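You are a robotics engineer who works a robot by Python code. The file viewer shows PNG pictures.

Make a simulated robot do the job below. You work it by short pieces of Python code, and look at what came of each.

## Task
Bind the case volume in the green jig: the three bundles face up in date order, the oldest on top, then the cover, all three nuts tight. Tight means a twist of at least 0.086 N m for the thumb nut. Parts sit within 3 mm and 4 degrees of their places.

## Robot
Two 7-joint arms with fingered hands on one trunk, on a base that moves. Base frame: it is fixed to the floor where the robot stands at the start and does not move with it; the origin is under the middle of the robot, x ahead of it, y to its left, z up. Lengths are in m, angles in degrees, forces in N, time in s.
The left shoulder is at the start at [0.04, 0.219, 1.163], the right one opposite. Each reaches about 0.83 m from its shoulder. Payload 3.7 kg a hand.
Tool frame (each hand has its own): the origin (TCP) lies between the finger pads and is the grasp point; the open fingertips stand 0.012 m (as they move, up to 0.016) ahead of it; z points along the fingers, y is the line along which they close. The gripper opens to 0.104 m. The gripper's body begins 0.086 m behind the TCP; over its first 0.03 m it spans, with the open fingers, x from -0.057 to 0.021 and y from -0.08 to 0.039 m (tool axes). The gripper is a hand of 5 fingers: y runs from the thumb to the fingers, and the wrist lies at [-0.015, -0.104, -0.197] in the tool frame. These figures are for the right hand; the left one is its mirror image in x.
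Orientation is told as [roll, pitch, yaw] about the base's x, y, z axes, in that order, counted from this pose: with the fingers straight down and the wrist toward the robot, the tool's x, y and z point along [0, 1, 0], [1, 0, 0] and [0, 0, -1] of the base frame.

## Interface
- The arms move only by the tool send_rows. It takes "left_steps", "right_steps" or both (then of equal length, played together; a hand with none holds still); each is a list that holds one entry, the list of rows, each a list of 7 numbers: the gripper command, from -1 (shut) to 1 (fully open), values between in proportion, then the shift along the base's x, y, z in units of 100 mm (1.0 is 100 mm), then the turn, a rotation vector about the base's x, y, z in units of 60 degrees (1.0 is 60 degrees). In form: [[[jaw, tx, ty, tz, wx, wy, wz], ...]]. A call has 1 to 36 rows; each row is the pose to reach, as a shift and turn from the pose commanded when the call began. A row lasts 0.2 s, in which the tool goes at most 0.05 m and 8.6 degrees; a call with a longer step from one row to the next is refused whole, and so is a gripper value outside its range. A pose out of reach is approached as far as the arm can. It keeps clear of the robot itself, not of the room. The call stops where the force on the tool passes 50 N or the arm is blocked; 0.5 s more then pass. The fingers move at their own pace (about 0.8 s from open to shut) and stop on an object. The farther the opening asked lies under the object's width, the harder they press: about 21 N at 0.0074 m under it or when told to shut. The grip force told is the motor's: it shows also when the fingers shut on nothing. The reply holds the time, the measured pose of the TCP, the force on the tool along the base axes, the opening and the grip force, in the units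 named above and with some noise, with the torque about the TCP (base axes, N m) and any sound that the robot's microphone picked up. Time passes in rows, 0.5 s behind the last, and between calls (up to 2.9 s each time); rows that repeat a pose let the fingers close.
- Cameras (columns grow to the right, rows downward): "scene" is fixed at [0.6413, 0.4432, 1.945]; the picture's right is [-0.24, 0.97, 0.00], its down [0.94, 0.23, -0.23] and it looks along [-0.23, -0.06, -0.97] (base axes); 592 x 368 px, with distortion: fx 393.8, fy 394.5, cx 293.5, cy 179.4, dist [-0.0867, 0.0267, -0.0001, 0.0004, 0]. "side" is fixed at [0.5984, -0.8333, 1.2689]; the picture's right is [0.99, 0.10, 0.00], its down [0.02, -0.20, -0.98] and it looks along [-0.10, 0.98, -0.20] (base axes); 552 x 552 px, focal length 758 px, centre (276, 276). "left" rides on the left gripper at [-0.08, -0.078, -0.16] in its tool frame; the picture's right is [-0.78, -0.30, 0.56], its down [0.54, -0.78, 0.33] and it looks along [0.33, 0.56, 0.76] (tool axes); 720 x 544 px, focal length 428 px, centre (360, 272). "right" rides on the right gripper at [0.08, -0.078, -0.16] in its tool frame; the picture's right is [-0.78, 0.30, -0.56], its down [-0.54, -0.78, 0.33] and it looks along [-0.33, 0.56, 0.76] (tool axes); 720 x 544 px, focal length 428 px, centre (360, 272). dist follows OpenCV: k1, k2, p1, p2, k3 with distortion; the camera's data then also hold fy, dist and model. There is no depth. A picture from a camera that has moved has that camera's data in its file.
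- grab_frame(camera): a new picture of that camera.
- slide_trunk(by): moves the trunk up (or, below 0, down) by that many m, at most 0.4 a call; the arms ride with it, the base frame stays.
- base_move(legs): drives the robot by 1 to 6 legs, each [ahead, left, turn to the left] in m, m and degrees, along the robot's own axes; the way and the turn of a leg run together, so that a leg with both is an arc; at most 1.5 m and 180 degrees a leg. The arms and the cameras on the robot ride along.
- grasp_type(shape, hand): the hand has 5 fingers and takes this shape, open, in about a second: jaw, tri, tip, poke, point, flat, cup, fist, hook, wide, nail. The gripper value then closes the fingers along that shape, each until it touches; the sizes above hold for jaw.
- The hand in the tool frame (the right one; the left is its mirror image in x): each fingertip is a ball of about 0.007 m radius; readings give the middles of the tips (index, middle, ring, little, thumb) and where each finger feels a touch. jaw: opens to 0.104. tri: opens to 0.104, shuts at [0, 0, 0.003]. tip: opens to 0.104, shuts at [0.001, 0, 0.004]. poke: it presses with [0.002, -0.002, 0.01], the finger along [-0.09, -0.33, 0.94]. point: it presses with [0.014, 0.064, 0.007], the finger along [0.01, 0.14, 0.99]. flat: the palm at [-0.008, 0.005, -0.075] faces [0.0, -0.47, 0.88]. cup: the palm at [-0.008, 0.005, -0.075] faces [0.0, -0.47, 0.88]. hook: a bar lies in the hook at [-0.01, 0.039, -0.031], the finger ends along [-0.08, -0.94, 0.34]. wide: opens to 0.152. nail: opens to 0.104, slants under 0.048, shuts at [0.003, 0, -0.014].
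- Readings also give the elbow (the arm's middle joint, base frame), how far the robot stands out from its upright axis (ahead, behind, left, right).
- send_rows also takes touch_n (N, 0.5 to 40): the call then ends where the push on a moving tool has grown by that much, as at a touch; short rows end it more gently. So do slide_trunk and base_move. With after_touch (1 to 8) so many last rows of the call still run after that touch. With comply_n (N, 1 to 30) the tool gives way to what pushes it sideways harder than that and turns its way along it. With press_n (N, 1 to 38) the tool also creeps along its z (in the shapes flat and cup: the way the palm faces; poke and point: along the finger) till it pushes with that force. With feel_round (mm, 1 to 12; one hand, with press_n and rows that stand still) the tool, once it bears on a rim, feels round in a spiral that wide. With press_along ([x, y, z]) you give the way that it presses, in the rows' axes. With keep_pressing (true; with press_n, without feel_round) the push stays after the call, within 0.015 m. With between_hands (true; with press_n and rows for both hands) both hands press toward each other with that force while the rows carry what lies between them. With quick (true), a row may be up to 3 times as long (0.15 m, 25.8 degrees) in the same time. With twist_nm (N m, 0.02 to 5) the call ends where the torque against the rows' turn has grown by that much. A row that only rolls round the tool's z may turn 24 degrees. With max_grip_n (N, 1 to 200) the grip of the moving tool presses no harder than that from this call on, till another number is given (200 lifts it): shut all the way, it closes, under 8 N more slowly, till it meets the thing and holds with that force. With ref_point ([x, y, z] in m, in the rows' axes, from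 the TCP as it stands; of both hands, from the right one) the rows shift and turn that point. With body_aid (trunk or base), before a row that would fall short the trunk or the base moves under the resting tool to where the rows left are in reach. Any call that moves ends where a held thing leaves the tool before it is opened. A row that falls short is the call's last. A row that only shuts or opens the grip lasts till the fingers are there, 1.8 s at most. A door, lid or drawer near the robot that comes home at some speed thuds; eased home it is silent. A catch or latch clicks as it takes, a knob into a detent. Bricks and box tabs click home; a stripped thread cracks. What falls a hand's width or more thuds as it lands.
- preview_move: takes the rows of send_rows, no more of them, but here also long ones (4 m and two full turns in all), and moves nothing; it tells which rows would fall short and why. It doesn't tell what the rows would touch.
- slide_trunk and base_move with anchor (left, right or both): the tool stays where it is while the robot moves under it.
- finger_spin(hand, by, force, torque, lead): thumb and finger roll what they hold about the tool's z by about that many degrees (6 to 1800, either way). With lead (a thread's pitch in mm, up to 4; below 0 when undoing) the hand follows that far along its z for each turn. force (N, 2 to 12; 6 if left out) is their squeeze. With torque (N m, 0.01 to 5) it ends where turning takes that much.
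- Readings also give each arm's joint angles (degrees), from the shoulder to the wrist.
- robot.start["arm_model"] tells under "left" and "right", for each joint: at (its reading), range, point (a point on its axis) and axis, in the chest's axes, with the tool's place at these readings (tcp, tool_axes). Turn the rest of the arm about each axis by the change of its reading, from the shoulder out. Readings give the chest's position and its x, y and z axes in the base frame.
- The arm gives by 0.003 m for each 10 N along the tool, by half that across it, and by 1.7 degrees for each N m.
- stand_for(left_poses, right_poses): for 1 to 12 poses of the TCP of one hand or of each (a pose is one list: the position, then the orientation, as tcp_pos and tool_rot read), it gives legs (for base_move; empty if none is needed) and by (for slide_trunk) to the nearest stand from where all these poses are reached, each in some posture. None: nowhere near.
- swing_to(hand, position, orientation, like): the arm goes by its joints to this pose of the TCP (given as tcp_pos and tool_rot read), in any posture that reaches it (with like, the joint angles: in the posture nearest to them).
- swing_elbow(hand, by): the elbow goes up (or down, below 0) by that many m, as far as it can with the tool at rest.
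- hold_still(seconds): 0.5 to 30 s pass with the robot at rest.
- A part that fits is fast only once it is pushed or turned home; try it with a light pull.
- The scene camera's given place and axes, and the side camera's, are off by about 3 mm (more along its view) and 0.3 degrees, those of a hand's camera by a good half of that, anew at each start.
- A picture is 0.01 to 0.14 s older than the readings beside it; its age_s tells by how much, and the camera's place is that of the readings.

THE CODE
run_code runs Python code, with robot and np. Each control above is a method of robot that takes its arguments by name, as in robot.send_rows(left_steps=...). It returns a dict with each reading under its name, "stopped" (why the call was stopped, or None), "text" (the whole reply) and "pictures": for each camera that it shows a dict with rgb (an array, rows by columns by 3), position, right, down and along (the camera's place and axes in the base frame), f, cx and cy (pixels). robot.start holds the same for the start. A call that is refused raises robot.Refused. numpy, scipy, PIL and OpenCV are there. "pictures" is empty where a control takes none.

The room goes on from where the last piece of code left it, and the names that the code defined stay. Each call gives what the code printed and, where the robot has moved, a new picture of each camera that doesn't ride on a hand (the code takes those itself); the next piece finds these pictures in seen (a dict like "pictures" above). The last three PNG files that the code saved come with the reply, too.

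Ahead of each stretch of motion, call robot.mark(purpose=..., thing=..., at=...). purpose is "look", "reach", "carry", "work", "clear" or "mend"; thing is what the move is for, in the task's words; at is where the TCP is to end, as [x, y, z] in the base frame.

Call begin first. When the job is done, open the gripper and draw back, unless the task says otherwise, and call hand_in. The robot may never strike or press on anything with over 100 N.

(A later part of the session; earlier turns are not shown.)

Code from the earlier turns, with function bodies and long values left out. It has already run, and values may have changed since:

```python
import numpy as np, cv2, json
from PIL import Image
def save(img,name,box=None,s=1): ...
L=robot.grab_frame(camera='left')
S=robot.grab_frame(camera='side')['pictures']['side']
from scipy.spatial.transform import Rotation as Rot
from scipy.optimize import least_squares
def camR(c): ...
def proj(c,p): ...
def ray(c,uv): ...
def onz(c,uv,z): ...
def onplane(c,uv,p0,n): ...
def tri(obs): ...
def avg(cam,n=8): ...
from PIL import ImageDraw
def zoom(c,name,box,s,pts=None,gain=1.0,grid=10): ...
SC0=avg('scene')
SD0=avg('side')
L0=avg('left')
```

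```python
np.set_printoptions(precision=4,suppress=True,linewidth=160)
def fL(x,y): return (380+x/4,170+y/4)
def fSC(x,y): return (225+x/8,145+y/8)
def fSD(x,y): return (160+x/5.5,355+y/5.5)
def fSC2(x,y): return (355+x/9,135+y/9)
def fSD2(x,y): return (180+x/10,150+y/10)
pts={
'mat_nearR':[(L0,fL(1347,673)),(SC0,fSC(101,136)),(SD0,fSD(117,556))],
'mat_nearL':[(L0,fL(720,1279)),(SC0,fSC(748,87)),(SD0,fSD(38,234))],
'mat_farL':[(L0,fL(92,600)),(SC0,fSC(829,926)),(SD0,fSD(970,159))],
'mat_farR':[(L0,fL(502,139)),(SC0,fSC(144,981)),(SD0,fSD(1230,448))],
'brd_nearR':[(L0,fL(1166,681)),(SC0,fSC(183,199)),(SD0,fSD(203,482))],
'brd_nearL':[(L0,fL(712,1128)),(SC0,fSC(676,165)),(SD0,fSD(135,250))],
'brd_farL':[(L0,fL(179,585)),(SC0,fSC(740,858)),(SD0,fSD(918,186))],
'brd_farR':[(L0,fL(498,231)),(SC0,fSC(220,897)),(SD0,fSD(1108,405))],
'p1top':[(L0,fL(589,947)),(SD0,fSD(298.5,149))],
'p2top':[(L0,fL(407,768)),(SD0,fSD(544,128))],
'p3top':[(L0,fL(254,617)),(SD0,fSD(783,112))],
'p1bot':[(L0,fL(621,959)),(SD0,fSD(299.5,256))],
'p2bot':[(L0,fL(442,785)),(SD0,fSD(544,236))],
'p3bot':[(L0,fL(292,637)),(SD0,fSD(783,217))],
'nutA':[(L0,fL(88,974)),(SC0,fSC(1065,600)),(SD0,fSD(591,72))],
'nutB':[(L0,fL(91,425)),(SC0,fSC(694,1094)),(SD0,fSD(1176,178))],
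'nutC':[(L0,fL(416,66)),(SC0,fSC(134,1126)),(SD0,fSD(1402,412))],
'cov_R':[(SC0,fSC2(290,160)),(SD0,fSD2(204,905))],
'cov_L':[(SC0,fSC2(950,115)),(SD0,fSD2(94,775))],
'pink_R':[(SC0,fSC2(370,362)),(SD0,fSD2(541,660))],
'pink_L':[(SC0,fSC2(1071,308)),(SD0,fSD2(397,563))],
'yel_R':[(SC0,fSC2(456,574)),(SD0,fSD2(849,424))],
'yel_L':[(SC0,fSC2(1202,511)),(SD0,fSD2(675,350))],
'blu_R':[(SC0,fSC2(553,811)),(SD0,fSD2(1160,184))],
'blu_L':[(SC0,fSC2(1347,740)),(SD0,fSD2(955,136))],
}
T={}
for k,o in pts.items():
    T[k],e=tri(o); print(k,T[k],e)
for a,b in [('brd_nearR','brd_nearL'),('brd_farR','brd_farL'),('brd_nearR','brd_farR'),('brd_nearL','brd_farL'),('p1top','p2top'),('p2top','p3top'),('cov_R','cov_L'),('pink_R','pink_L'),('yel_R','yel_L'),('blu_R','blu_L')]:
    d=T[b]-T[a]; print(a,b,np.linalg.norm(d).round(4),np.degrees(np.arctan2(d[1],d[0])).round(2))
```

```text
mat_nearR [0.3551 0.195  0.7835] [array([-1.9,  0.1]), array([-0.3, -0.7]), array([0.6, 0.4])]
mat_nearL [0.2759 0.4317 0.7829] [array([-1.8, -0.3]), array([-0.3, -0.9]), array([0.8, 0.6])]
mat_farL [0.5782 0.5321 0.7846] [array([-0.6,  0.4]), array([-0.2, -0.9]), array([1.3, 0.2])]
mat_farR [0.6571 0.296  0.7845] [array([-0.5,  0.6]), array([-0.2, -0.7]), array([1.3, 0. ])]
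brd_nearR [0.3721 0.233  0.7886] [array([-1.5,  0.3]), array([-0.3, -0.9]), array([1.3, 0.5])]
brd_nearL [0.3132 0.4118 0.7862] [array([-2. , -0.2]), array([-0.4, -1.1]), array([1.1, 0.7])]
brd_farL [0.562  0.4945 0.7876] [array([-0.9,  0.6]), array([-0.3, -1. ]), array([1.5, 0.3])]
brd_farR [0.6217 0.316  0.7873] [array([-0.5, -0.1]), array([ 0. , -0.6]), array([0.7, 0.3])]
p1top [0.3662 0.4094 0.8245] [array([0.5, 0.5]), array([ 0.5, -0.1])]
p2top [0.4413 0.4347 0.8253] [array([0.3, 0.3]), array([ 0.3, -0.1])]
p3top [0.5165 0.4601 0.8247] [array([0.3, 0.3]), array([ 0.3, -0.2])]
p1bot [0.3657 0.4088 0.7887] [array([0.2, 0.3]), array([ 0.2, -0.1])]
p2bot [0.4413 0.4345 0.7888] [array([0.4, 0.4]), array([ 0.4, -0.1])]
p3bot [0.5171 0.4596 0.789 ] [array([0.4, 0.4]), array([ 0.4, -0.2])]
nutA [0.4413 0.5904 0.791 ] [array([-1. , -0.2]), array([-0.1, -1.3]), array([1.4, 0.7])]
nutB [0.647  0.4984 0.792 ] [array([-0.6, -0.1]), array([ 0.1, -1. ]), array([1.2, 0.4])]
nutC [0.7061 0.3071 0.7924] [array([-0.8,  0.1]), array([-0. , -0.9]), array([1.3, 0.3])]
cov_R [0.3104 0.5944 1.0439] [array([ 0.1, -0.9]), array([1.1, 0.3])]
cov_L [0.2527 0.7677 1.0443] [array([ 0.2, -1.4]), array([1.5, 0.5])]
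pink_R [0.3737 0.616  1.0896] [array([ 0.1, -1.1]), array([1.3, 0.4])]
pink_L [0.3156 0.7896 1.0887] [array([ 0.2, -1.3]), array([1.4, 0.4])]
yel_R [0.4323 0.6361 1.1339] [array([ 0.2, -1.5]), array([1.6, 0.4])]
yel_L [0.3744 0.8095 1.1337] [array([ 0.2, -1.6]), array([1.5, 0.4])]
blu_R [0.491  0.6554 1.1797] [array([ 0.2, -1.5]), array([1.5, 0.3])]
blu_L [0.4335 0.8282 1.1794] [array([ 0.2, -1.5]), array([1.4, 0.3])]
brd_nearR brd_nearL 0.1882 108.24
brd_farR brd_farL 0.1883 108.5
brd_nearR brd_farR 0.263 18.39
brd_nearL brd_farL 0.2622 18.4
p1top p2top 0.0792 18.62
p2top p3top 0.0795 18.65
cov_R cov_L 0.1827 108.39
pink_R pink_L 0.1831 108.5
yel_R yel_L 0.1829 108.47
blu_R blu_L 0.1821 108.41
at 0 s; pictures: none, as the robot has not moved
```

```python
TH=np.radians(18.5); U=np.array([np.cos(TH),np.sin(TH),0]); V=np.array([-np.sin(TH),np.cos(TH),0]); Z=np.array([0,0,1.])
J=np.array([U,V,Z]).T
def toJ(p): return np.array(p)@J
def frJ(q): return J@np.array(q,float)
for k in T: print(k,toJ(T[k]))
for nm,uv in [('tblNearR',(195.3,162.8)),('tblFarR',(199.5,331)),('seamNear',(448.7,143.5)),('seamFar',(476,306))]:
    print(nm,toJ(onz(SC0,uv,0.781)))
for z in (0.15,0.25,0.35):
    print(z,[onz(SC0,uv,z).round(3) for uv in [(181,115),(290,110),(235,62)]])
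R0m=np.array([[0,1,0],[1,0,0],[0,0,-1.]]).T
def rpy2R(r): return Rot.from_euler('xyz',r,degrees=True).as_matrix()@R0m
def R2rpy(R): return Rot.from_matrix(R@R0m.T).as_euler('xyz',degrees=True)
st=robot.start
tp=np.array(st['right_tcp_pos']); Rr=rpy2R(st['right_tool_rot'])
g=[tp+Rr@np.array([0,y,z]) for y in np.arange(-0.1,0.081,0.02) for z in np.arange(-0.2,0.021,0.02)]
zoom(SD0,'a.png',(110,0,320,160),6,pts=proj(SD0,g),gain=1.5)
zoom(SC0,'b.png',(100,0,380,200),5,gain=1.3)
zoom(SD0,'c.png',(100,220,552,552),3,gain=1.3,grid=20)
```

```text
mat_nearR [0.3986 0.0722 0.7835]
mat_nearL [0.3986 0.3219 0.7829]
mat_farL [0.7172 0.3212 0.7846]
mat_farR [0.7171 0.0722 0.7845]
brd_nearR [0.4268 0.1029 0.7886]
brd_nearL [0.4276 0.2911 0.7862]
brd_farL [0.6898 0.2907 0.7876]
brd_farR [0.6898 0.1024 0.7873]
p1top [0.4772 0.272  0.8245]
p2top [0.5564 0.2722 0.8253]
p3top [0.6358 0.2724 0.8247]
p1bot [0.4765 0.2716 0.7887]
p2bot [0.5563 0.272  0.7888]
p3bot [0.6362 0.2717 0.789 ]
nutA [0.6058 0.4198 0.791 ]
nutB [0.7717 0.2674 0.792 ]
nutC [0.7671 0.0672 0.7924]
cov_R [0.4829 0.4652 1.0439]
cov_L [0.4833 0.6479 1.0443]
pink_R [0.5499 0.4656 1.0896]
pink_L [0.5499 0.6487 1.0887]
yel_R [0.6118 0.466  1.1339]
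yel_L [0.6119 0.6489 1.1337]
blu_R [0.6736 0.4657 1.1797]
blu_L [0.6739 0.6478 1.1794]
tblNearR [ 0.3917 -0.0583  0.781 ]
tblFarR [ 0.886  -0.0612  0.781 ]
seamNear [0.3933 0.7368 0.781 ]
seamFar [0.8868 0.7348 0.781 ]
0.15 [array([ 0.037, -0.276,  0.15 ]), array([-0.115,  0.24 ,  0.15 ]), array([-0.305, -0.097,  0.15 ])]
0.25 [array([ 0.07 , -0.236,  0.25 ]), array([-0.073,  0.251,  0.25 ]), array([-0.253, -0.067,  0.25 ])]
0.35 [array([ 0.104, -0.196,  0.35 ]), array([-0.031,  0.262,  0.35 ]), array([-0.2  , -0.037,  0.35 ])]
at 0 s; pictures: a.png, b.png, c.png
```

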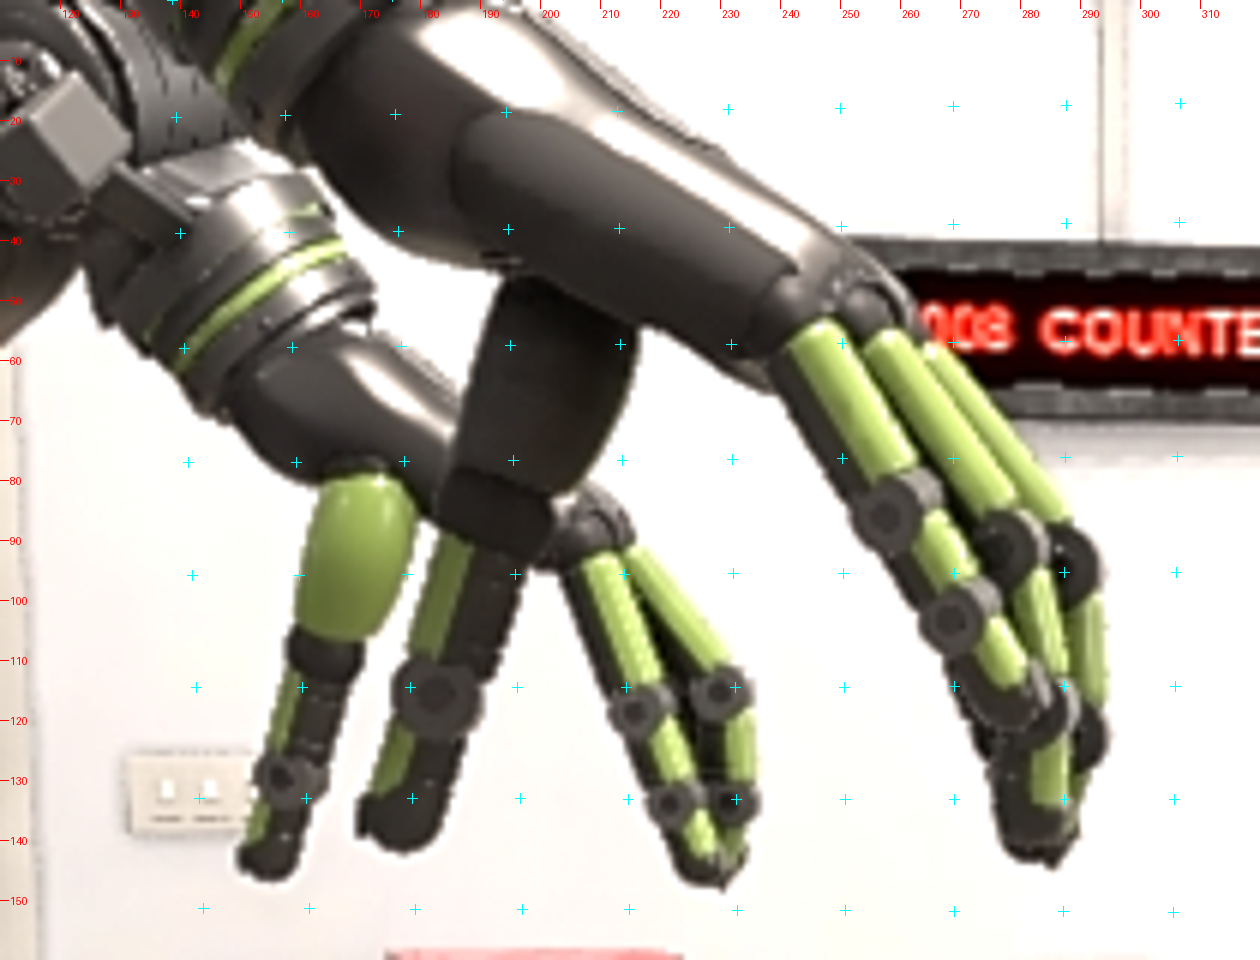

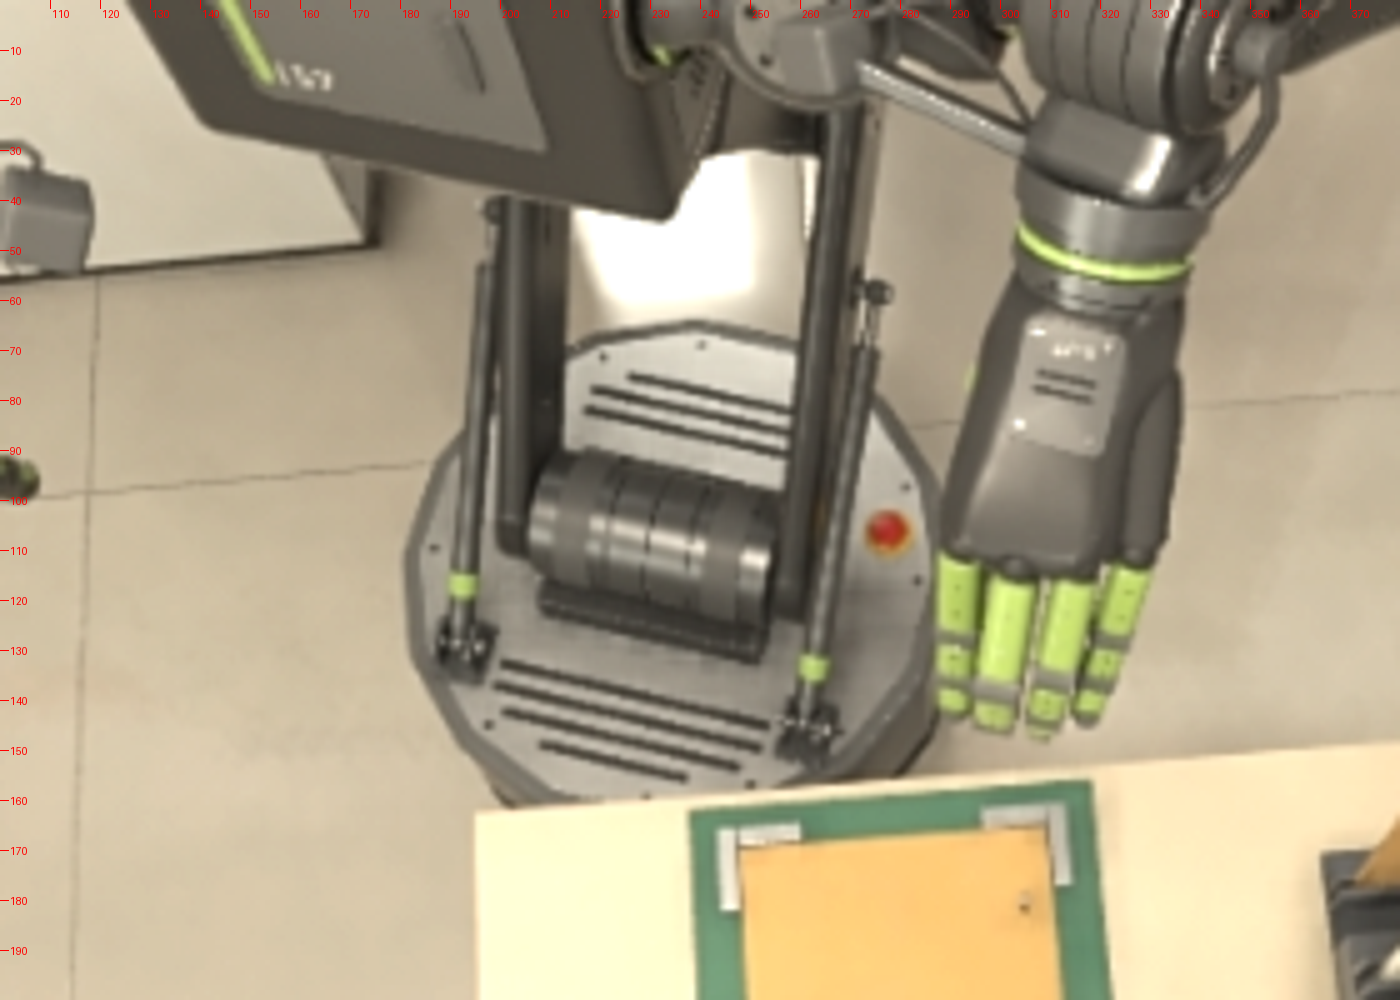

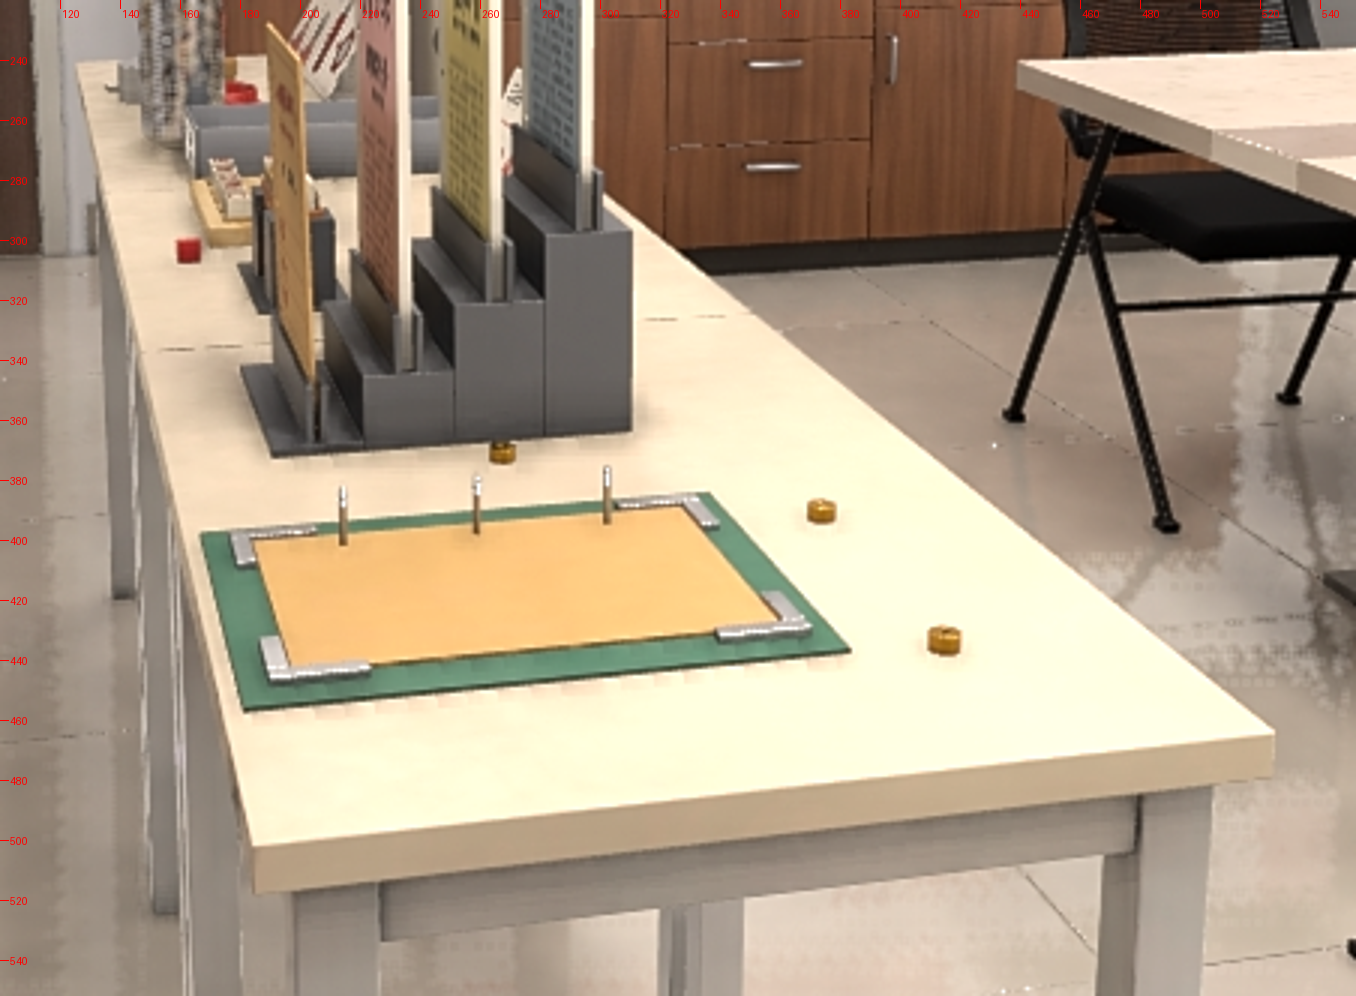

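```python
AM=robot.start['arm_model']
def fk(side,q):
    m=AM[side]; R=np.eye(3); t=np.zeros(3); P=[]
    for i in range(7):
        p=np.array(m['point'][i]); a=np.array(m['axis'][i]); a=a/np.linalg.norm(a)
        P.append(R@p+t)
        Ri=Rot.from_rotvec(a*np.radians(q[i]-m['at'][i])).as_matrix()
        t=t+R@(p-Ri@p); R=R@Ri
    return R@np.array(m['tcp'])+t, R@np.array(m['tool_axes']).T, np.array(P)
def ik(side,p,R,q0,w=0.0005):
    rg=np.array(AM[side]['range']); mid=rg.mean(1); half=(rg[:,1]-rg[:,0])/2
    def f(q):
        pp,RR,P=fk(side,q)
        return np.r_[(pp-p)*10,Rot.from_matrix(RR@R.T).as_rotvec()*2,0.02*((q-mid)/half)**3, w*(q-q0)*0.2]
    s=least_squares(f,np.clip(q0,rg[:,0]+1,rg[:,1]-1),bounds=(rg[:,0],rg[:,1]))
    return s.x,np.linalg.norm(s.fun[:3])/10,fk(side,s.x)[2]
def Rz(d): return Rot.from_euler('z',d,degrees=True).as_matrix()
def Rx(d): return Rot.from_euler('x',d,degrees=True).as_matrix()
def Ry(d): return Rot.from_euler('y',d,degrees=True).as_matrix()
Rpick=np.array([[0,0,1],[1,0,0],[0,1,0.]]).T   # in jig axes
def Rplace(t): return Rx(-t)@Ry(90)@Rpick
print(Rplace(10))
poses={'pink':([.55,.495,.966],Rpick),'blue':([.674,.495,1.056],Rpick),'blueup':([.674,.495,1.1],Rpick),'cover':([.486,.495,.92],Rpick),
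'mid':([.56,.25,1.0],Ry(45)@Rpick),'place':([.56,.135,.83],Rplace(11)),'out':([.56,.07,.83],Rplace(11)),
'nA':([.606,.42,.785],R0m),'nB':([.772,.267,.785],R0m),'nC':([.767,.067,.785],R0m),'p1':([.477,.272,.82],R0m),'p3':([.636,.272,.82],R0m)}
for bu,bv,hd,cz in [(0.13,0.30,0,1.162),(0.13,0.36,0,1.162),(0.16,0.33,0,1.162),(0.14,0.30,10,1.162)]:
    print('stand',bu,bv,hd,cz)
    q=np.array([40,30,0,90,0,0,0.])
    for k,(p,R) in poses.items():
        pc=Rz(-hd)@(np.array(p)-[bu,bv,cz]); Rc=Rz(-hd)@R
        q,e,Pj=ik('right',pc,Rc,q)
        print('  ',k,q.round(0),round(e,4),'elbow',(Rz(hd)@Pj[3]+[bu,bv,cz]).round(2),'sw',np.linalg.norm(Pj[5]-Pj[1]).round(3))
rp=[list(frJ(p))+list(R2rpy(J@R)) for p,R in poses.values()]
print(robot.stand_for(right_poses=[[float(x) for x in r] for r in rp])['text'])
```

```text
[[ 1.      0.      0.    ]
 [ 0.     -0.1736  0.9848]
 [ 0.     -0.9848 -0.1736]]
stand 0.13 0.3 0 1.162
   pink [ 14.   0. -45. 103.  22. -23.  80.] 0.0 elbow [0.26 0.09 0.86] sw 0.411
   blue [ 44.   3. -50.  86.  32. -22.  95.] 0.0 elbow [0.4  0.08 0.94] sw 0.473
   blueup [ 50.   4. -51.  89.  30. -27. 103.] 0.0 elbow [0.42 0.07 0.97] sw 0.463
   cover [  5.   5. -52. 106.   5. -15.  92.] 0.0 elbow [0.21 0.07 0.85] sw 0.399
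   mid [ 21.  40. -24. 124.  72. -56. 109.] 0.0 elbow [ 0.27 -0.12  0.94] sw 0.323
   place [ 29.  52. -41.  96.  96. -70. 111.] 0.0 elbow [ 0.28 -0.16  0.99] sw 0.438
   out [ 29.  59. -42.  90. 105. -71. 100.] 0.0 elbow [ 0.27 -0.19  1.02] sw 0.46
   nA [ 61.  -3. -90.  78.  24. -82.  86.] 0.0 elbow [0.45 0.12 1.01] sw 0.5
   nB [ 64.   8. -78.  56.  34. -59.  57.] 0.0 elbow [0.46 0.05 1.03] sw 0.558
   nC [ 58.  34. -68.  69.  42. -53.  40.] 0.0 elbow [ 0.41 -0.08  1.03] sw 0.526
   p1 [  61.   24.  -96.  127.   22. -100.  100.] 0.0 elbow [ 0.43 -0.03  1.02] sw 0.307
   p3 [ 66.  22. -87.  98.  31. -79.  81.] 0.0 elbow [ 0.44 -0.02  1.04] sw 0.429
stand 0.13 0.36 0 1.162
   pink [ 11.   8. -40. 110.  35. -24.  71.] 0.0 elbow [0.24 0.11 0.86] sw 0.383
   blue [ 41.  10. -45.  93.  44. -25.  84.] 0.0 elbow [0.39 0.1  0.93] sw 0.448
   blueup [ 46.  11. -45.  96.  41. -29.  93.] 0.0 elbow [0.41 0.09 0.96] sw 0.438
   cover [  2.  14. -47. 113.  21. -14.  81.] 0.0 elbow [0.2  0.08 0.85] sw 0.37
   mid [ 16.  51. -18. 122.  87. -51.  99.] 0.0 elbow [ 0.24 -0.1   0.97] sw 0.334
   place [ 27.  57. -38.  91. 102. -73. 101.] 0.0 elbow [ 0.27 -0.12  1.01] sw 0.458
   out [ 29.  62. -39.  82. 109. -76.  91.] 0.0 elbow [ 0.26 -0.14  1.03] sw 0.487
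   nA [ 59.   7. -88.  89.  23. -84.  85.] 0.0 elbow [0.44 0.12 1.  ] sw 0.463
   nB [ 63.  17. -75.  63.  35. -58.  54.] 0.0 elbow [0.45 0.06 1.02] sw 0.542
   nC [ 57.  39. -65.  66.  48. -49.  31.] 0.0 elbow [ 0.39 -0.05  1.03] sw 0.533
   p1 [ 49.  37. -85. 134.  16. -98.  88.] 0.0 elbow [ 0.37 -0.04  0.99] sw 0.277
   p3 [ 60.  32. -80. 104.  29. -78.  74.] 0.0 elbow [ 0.41 -0.01  1.03] sw 0.408
stand 0.16 0.33 0 1.162
   pink [  7.   4. -43. 112.  24. -25.  76.] 0.0 elbow [0.25 0.1  0.85] sw 0.376
   blue [ 38.   7. -46.  97.  32. -27.  93.] 0.0 elbow [0.4  0.09 0.92] sw 0.434
   blueup [ 44.   7. -47. 100.  29. -32. 101.] 0.0 elbow [0.43 0.08 0.94] sw 0.423
   cover [ -1.  10. -51. 114.   7. -15.  88.] 0.0 elbow [0.2  0.07 0.85] sw 0.368
   mid [ 13.  49. -19. 129.  77. -52. 107.] 0.0 elbow [ 0.27 -0.12  0.96] sw 0.299
   place [ 21.  58. -35. 100.  99. -69. 108.] 0.0 elbow [ 0.28 -0.15  1.  ] sw 0.423
   out [ 21.  64. -35.  93. 108. -71.  96.] 0.0 elbow [ 0.27 -0.17  1.03] sw 0.449
   nA [ 59.   3. -90.  90.  22. -87.  89.] 0.0 elbow [0.47 0.11 1.  ] sw 0.46
   nB [ 62.  17. -78.  70.  32. -63.  61.] 0.0 elbow [0.47 0.04 1.02] sw 0.522
   nC [ 56.  42. -68.  78.  42. -53.  42.] 0.0 elbow [ 0.41 -0.09  1.03] sw 0.501
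   p1 [  53.   30.  -93.  135.   15. -104.   96.] 0.0 elbow [ 0.43 -0.03  0.99] sw 0.271
   p3 [ 63.  29. -86. 108.  28. -82.  82.] 0.0 elbow [ 0.46 -0.03  1.03] sw 0.392
stand 0.14 0.3 10 1.162
   pink [  5.   3. -36. 112.  16. -25.  81.] 0.0 elbow [0.26 0.09 0.85] sw 0.375
   blue [ 34.   9. -38.  99.  26. -30.  94.] 0.0 elbow [0.41 0.09 0.91] sw 0.428
   blueup [ 40.  10. -39. 101.  25. -35. 101.] 0.0 elbow [0.44 0.09 0.93] sw 0.417
   cover [ -4.   6. -43. 113.  -1. -16.  92.] 0.0 elbow [0.21 0.07 0.85] sw 0.37
   mid [  1.  45.  -4. 133.  71. -55. 111.] 0.0 elbow [ 0.28 -0.13  0.94] sw 0.28
   place [  2.  61. -17. 106.  97. -65. 112.] 0.0 elbow [ 0.29 -0.18  1.01] sw 0.401
   out [ -5.  68. -11.  99. 108. -66.  99.] 0.0 elbow [ 0.28 -0.2   1.04] sw 0.426
   nA [ 57.   8. -84.  89.  21. -90.  90.] 0.0 elbow [0.48 0.11 0.99] sw 0.462
   nB [ 60.  25. -74.  74.  30. -66.  65.] 0.0 elbow [0.49 0.02 1.02] sw 0.512
   nC [ 52.  51. -66.  83.  40. -54.  50.] 0.0 elbow [ 0.43 -0.11  1.04] sw 0.482
   p1 [  58.   32.  -96.  135.   19. -107.  108.] 0.0 elbow [ 0.48 -0.02  1.01] sw 0.271
   p3 [ 65.  35. -88. 109.  29. -83.  89.] 0.0 elbow [ 0.49 -0.03  1.05] sw 0.385
legs: [[0.075, 0.375, 0.0], [0.0, 0.0, 15.0]]
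by: 0.0
at 0 s; pictures: scene, side
```

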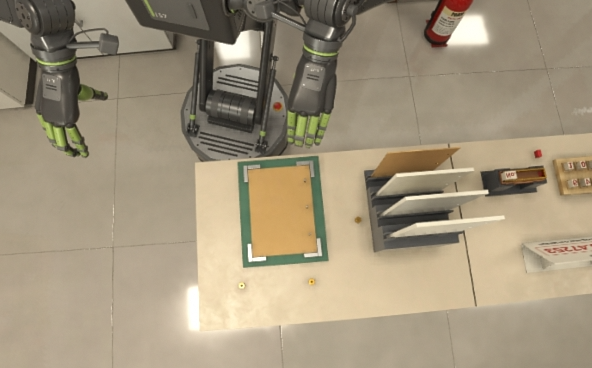

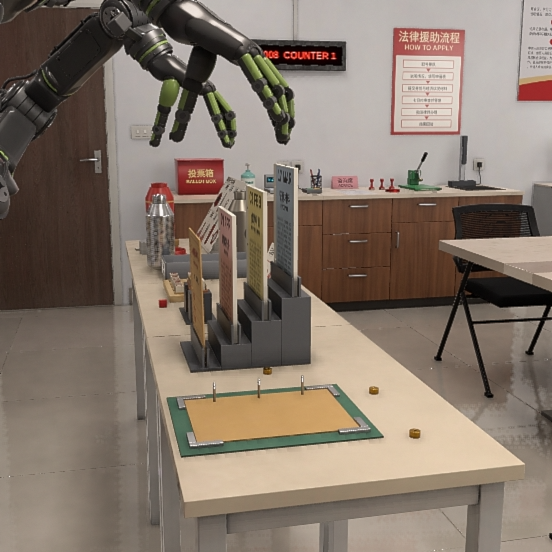

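```python
goal=frJ([0.135,0.35,0])
al=Rz(-9.25)@goal/0.9957
end=goal+Rz(18.5)@np.array([0.467,0.0016,1.257])
robot.mark(purpose='reach',thing='the bundles in the rack',at=[float(x) for x in end])
r=robot.base_move(legs=[[float(al[0]),float(al[1]),18.5]])
print(r['text'])
L1=avg('left',4); R1=avg('right',4)
zoom(L1,'a.png',(0,0,720,544),1.8,gain=1.4,grid=50); zoom(R1,'b.png',(0,0,720,544),1.8,grid=50)
```

```text
t: 2.8
left_tcp_pos: [0.2268, 0.8336, 1.2385]
left_tool_rot: [0.0, 0.0, 18.0]
left_force: [-0.1, 0.5, -0.2]
left_torque: [0.01, 0.01, 0.01]
left_opening: 0.1034
left_gripper_force: 0.1
left_shape: jaw
left_fingertips: [[-0.0065, 0.0577, 0.0029], [0.0115, 0.0592, 0.0038], [0.028, 0.0594, 0.0005], [0.0429, 0.0571, -0.0184], [0.0008, -0.0593, 0.0019]]
left_joint angles: [21.6, 112.6, 19.6, 110.5, 111.4, -85.2, 26.4]
left_elbow: [-0.1267, 0.8553, 1.2892]
right_tcp_pos: [0.4652, 0.5087, 1.2572]
right_tool_rot: [0.0, 0.1, 18.1]
right_force: [0.8, -0.1, 0.8]
right_torque: [-0.02, -0.01, 0.0]
right_opening: 0.1038
right_gripper_force: 0.0
right_shape: jaw
right_fingertips: [[0.0058, 0.058, 0.003], [-0.0109, 0.0585, 0.0041], [-0.0284, 0.0586, -0.0001], [-0.0427, 0.0569, -0.0194], [-0.0004, -0.0589, 0.0023]]
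right_joint angles: [128.2, 15.1, -84.4, 84.4, -89.3, 96.0, -110.6]
right_elbow: [0.3824, 0.1844, 1.3553]
trunk travel left (down, up): [-0.4, 0.071]
robot x, y, heading: [0.0214, 0.3661, 18.1]
stands out: [0.543, 0.344, 0.585, 0.346]
chest position: [0.0209, 0.3658, 1.1623]
chest axes: [[0.9509, 0.3095, -0.0006], [-0.3095, 0.9509, -0.0003], [0.0005, 0.0004, 1.0]]
at 3 s; pictures: scene, side, a.png, b.png
```

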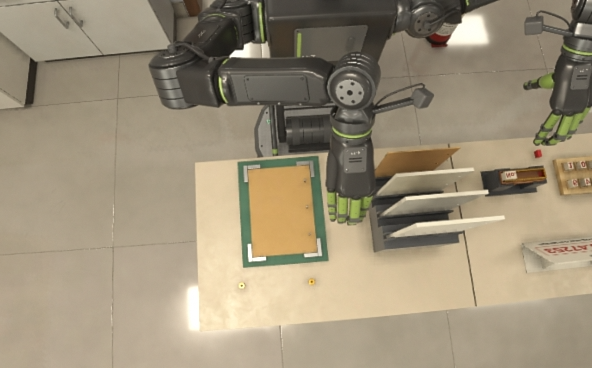

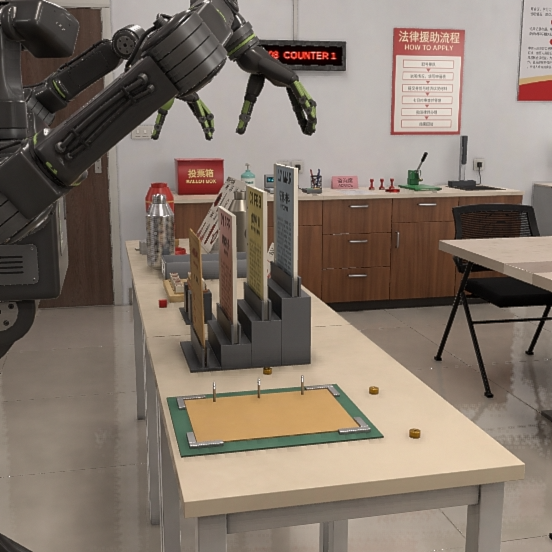

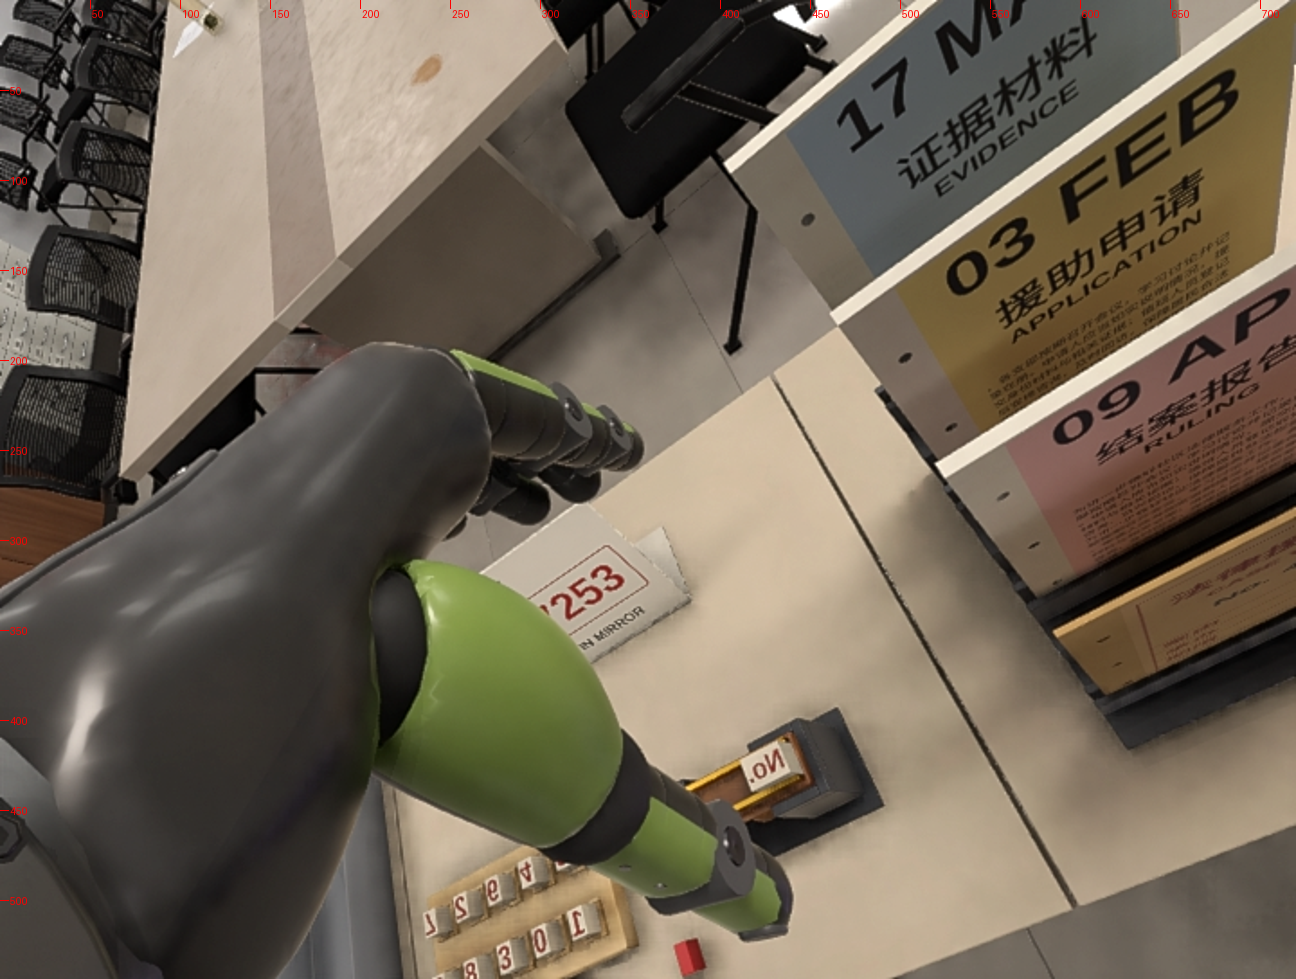

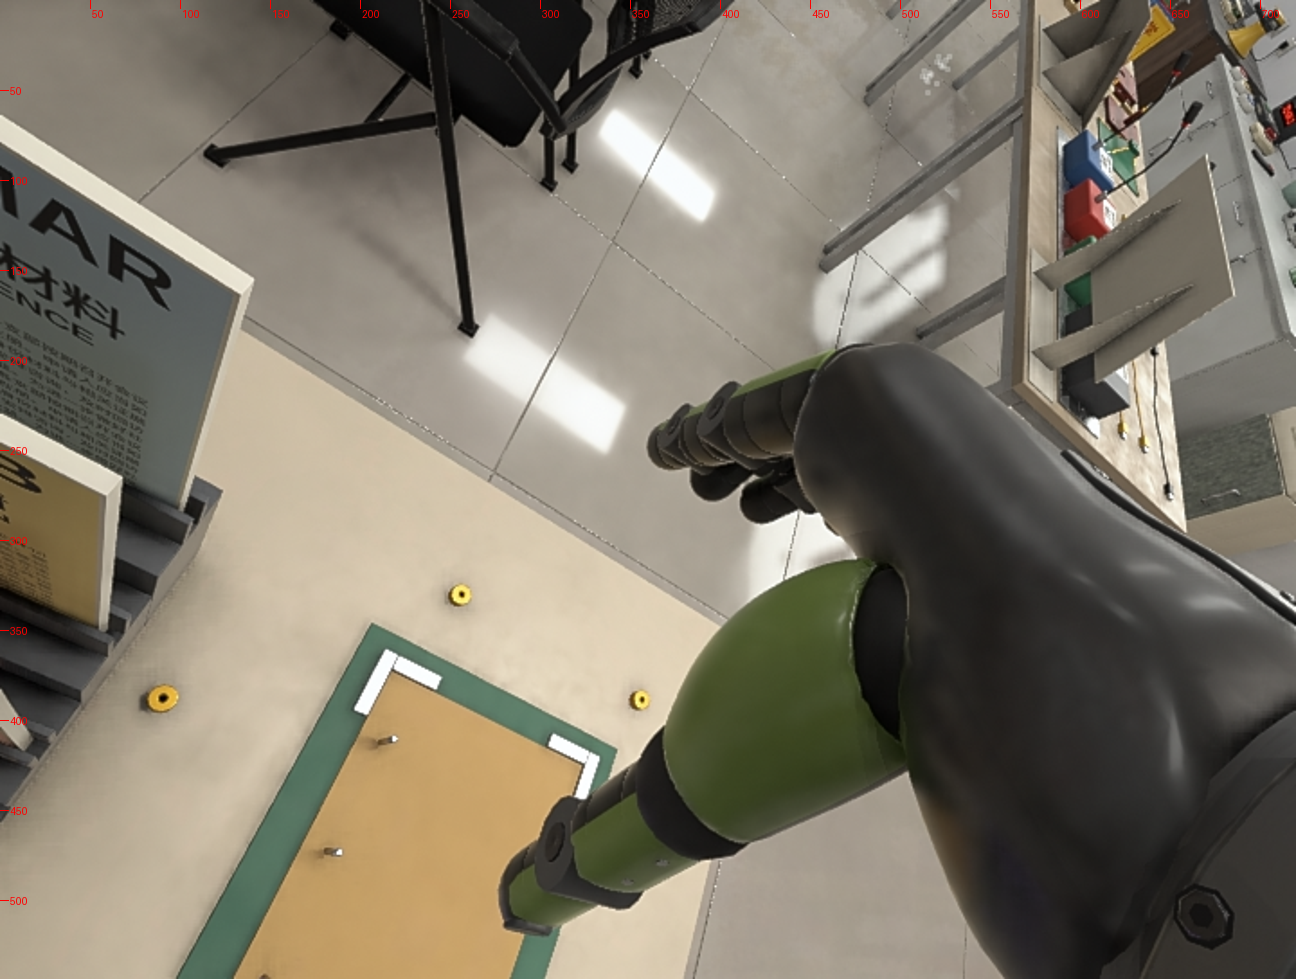

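```python
SC1=avg('scene',6); SD1=avg('side',6); L1=avg('left',8); R1=avg('right',8)
def rect(c,name,o,ax,ay,w,h,s=8000,gain=1.3,grid=0.01,ret=False):
    # rectified view of plane: point = o + ax*x + ay*y (jig frame), x in [0,w], y in [0,h]
    W=int(w*s);H=int(h*s)
    xs,ys=np.meshgrid((np.arange(W)+.5)/s,(np.arange(H)+.5)/s)
    Pq=(np.array(o)+xs[...,None]*np.array(ax)+ys[...,None]*np.array(ay)).reshape(-1,3)@J.T
    uv=proj(c,Pq).reshape(H,W,2).astype(np.float32)-0.5
    im=cv2.remap(c['rgb'],uv[...,0],uv[...,1],cv2.INTER_CUBIC)
    im=Image.fromarray(np.clip(im*float(gain),0,255).astype(np.uint8)); d=ImageDraw.Draw(im)
    if grid:
        for x in np.arange(0,w,grid):
            d.line([x*s,0,x*s,8],fill=(255,0,0)); d.text((x*s+2,8),'%.0f'%(1000*np.abs(np.array(ax))@(np.array(o)+x*np.array(ax))),fill=(255,0,0))
        for y in np.arange(0,h,grid):
            d.line([0,y*s,8,y*s],fill=(255,0,0)); d.text((10,y*s-4),'%.0f'%(1000*np.abs(np.array(ay))@(np.array(o)+y*np.array(ay))),fill=(255,0,0))
    if ret: return im
    im.save(name)
def hcat(ims,name):
    W=sum(i.width for i in ims)+6*len(ims);H=max(i.height for i in ims); o=Image.new('RGB',(W,H)); x=0
    for i in ims: o.paste(i,(x,0)); x+=i.width+6
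    o.save(name)
hcat([rect(L1,None,[uu,0.66,zz],[0,-1,0],[0,0,-1],0.06,0.16,s=7000,gain=1.8,ret=True) for uu,zz in [(0.670,1.19),(0.608,1.145),(0.546,1.10)]],'a.png')
zoom(R1,'b.png',(150,320,280,500),7)
zoom(R1,'c.png',(0,140,160,420),4.5,grid=20)
```

```text
at 3 s; pictures: a.png, b.png, c.png
```

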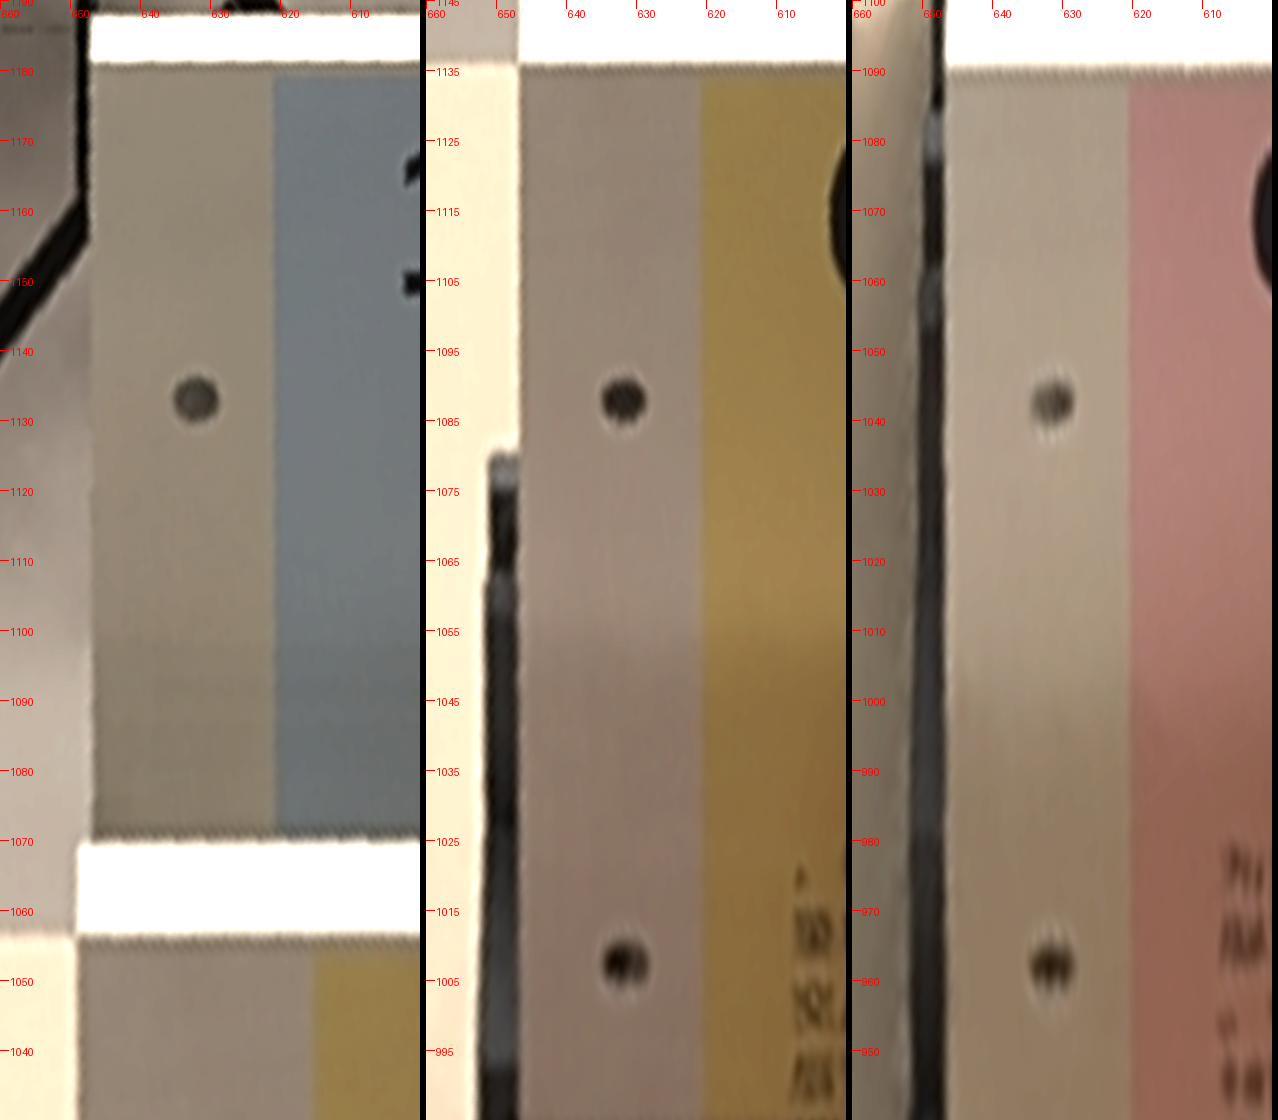

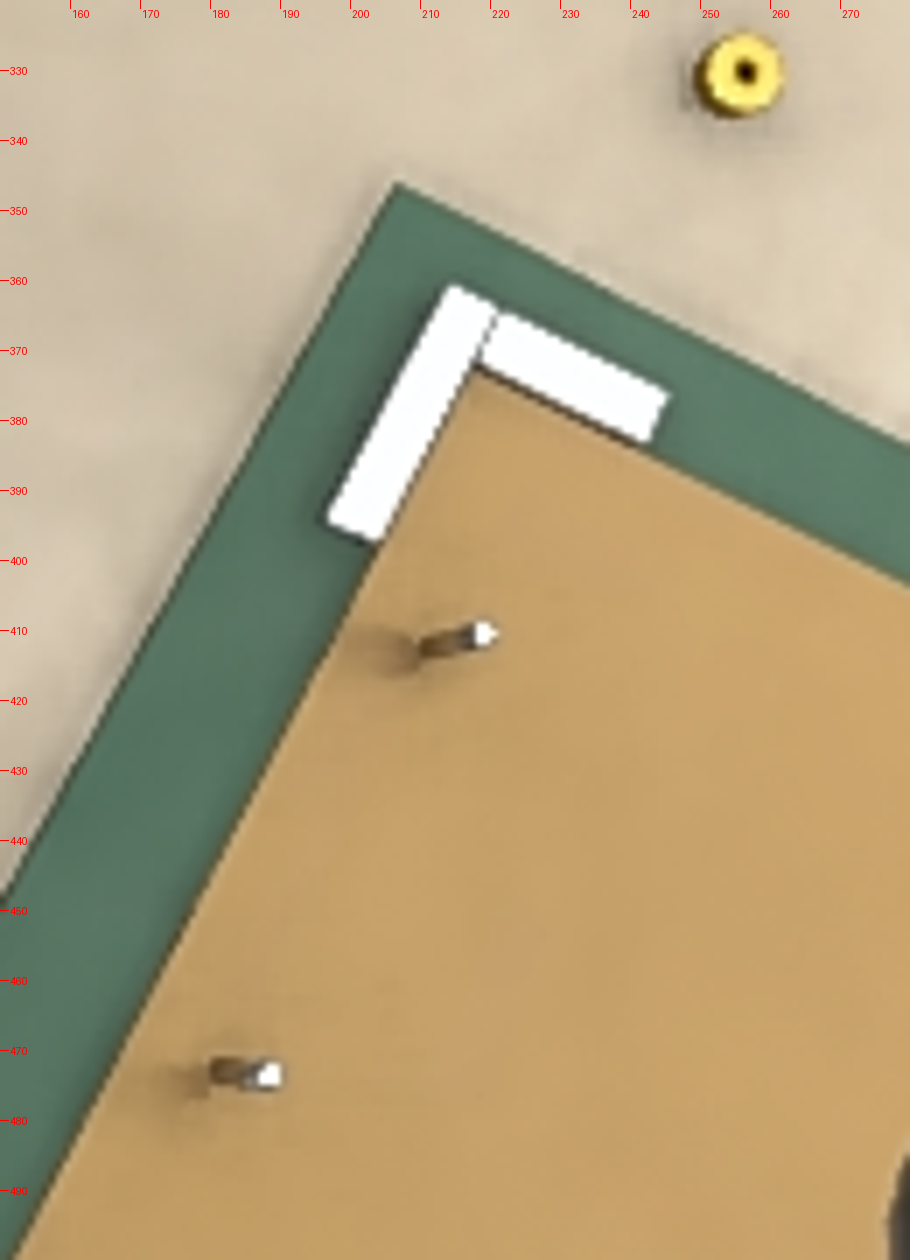

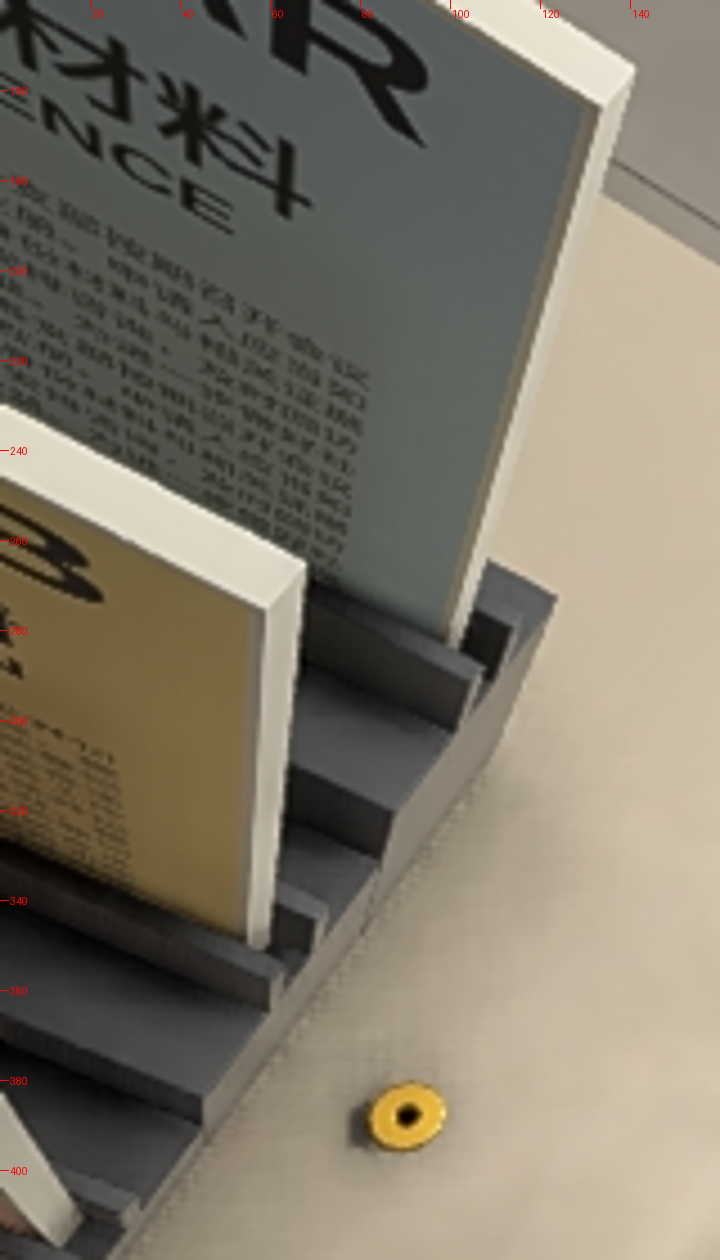

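```python
fr=[robot.grab_frame(camera='right')['pictures']['right'] for _ in range(4)]
for f in fr: print(f['position'],f['along'],f['right'])
from scipy.spatial.transform import Slerp
from scipy.interpolate import CubicSpline, PchipInterpolator
last=r
# commanded pose (base frame) bookkeeping
CMD={'p':np.array(r['right_tcp_pos']),'R':rpy2R(r['right_tool_rot']),'g':1.0}
print(toJ(CMD['p']))
def mkrows(ps,Rs,gs,cmd=None):
    cmd=cmd or CMD
    rows=[]
    for p,R,g in zip(ps,Rs,gs):
        d=(frJ(p)-cmd['p'])*10; w=Rot.from_matrix(J@R@cmd['R'].T).as_rotvec(degrees=True)/60
        rows.append([float(g)]+[float(x) for x in d]+[float(x) for x in w])
    return rows
def path(wps,step=0.04,astep=7.5,ease=True,n=None):
    # wps: list of (p_jig,R_jig,g); smooth path from the commanded pose
    P=[toJ(CMD['p'])]+[np.array(w[0],float) for w in wps]; Rs=[J.T@CMD['R']]+[w[1] for w in wps]; G=[CMD['g']]+[w[2] for w in wps]
    c=[0]
    for i in range(1,len(P)):
        a=np.degrees(Rot.from_matrix(Rs[i]@Rs[i-1].T).magnitude())
        c.append(c[-1]+max(np.linalg.norm(P[i]-P[i-1])/step,a/astep,1e-3))
    c=np.array(c); fp=PchipInterpolator(c,np.array(P)); fr_=Slerp(c,Rot.from_matrix(np.array(Rs)))
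    tt=np.linspace(0,c[-1],2000); pp=fp(tt); rr=fr_(tt)
    ds=np.maximum(np.linalg.norm(np.diff(pp,axis=0),axis=1)/step,np.degrees((rr[1:]*rr[:-1].inv()).magnitude())/astep)+1e-9
    s=np.r_[0,np.cumsum(ds)]
    if n is None: n=max(1,int(np.ceil(s[-1]+(1.5 if ease and s[-1]>1 else 0))))
    w=np.ones(n)
    if ease and n>=4: w[0]=0.55; w[-1]=0.35; w[-2]=0.7
    sk=np.cumsum(w)/w.sum()*s[-1]; tk=np.clip(np.interp(sk,s,tt),0,c[-1])
    return list(fp(tk)),list(fr_(tk).as_matrix()),list(np.interp(tk,c,G))
def g_of(op): return op/0.104*2-1
KEYS=['right_force','right_torque','right_opening','right_gripper_force','right_joint angles']
def show(r):
    print('t',r['t'],'stopped',r['stopped'],'| tcpJ',toJ(r['right_tcp_pos']),'rot',r['right_tool_rot'],'elbowJ',toJ(r['right_elbow']).round(2))
    print('  ',{k[6:]:r[k] for k in KEYS})
    for l in r['text'].split('\n'):
        k=l.split(':')[0]
        if not(k.startswith('left_') or k in KEYS+['t','right_tcp_pos','right_tool_rot','right_elbow','right_shape','stands out','chest axes','robot x, y, heading','trunk travel left (down, up)']): print('  ',l)
def run(ps,Rs,gs,**kw):
    global last
    r=robot.send_rows(right_steps=[mkrows(ps,Rs,gs)],**kw); last=r
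    if r['stopped'] or 'press_n' in kw or 'comply_n' in kw:
        CMD['p']=np.array(r['right_tcp_pos']); CMD['R']=rpy2R(r['right_tool_rot'])
    else:
        CMD['p']=frJ(ps[-1]); CMD['R']=J@Rs[-1]
    CMD['g']=gs[-1]
    show(r); return r
def prev(ps,Rs,gs): print(robot.preview_move(right_steps=[mkrows(ps,Rs,gs)])['text'])
def mark(purpose,thing,q): robot.mark(purpose=purpose,thing=thing,at=[float(x) for x in frJ(q)])
Rc=J.T@CMD['R']
half=Slerp([0,1],Rot.from_matrix([Rc,Rpick]))(0.55).as_matrix()
pa=path([([0.56,0.35,1.10],half,0.3),([0.548,0.425,0.966],Rpick,g_of(0.036))])
print(len(pa[0])); prev(*pa)
```

```text
[0.3671 0.5613 1.4174] [ 0.63   -0.1466 -0.7626] [ 0.5225 -0.6465  0.5559]
[0.3671 0.5613 1.4174] [ 0.63   -0.1466 -0.7626] [ 0.5225 -0.6465  0.5559]
[0.3671 0.5613 1.4174] [ 0.63   -0.1466 -0.7626] [ 0.5225 -0.6465  0.5559]
[0.3671 0.5613 1.4174] [ 0.63   -0.1466 -0.7626] [ 0.5225 -0.6465  0.5559]
[0.6026 0.3348 1.2572]
14
every row is in reach
right fingertips at the last pose, as now bent (base frame): [[0.437, 0.598, 0.972], [0.438, 0.6, 0.955], [0.439, 0.596, 0.938], [0.443, 0.577, 0.923], [0.327, 0.56, 0.966]]
at 3 s; pictures: scene, side
```

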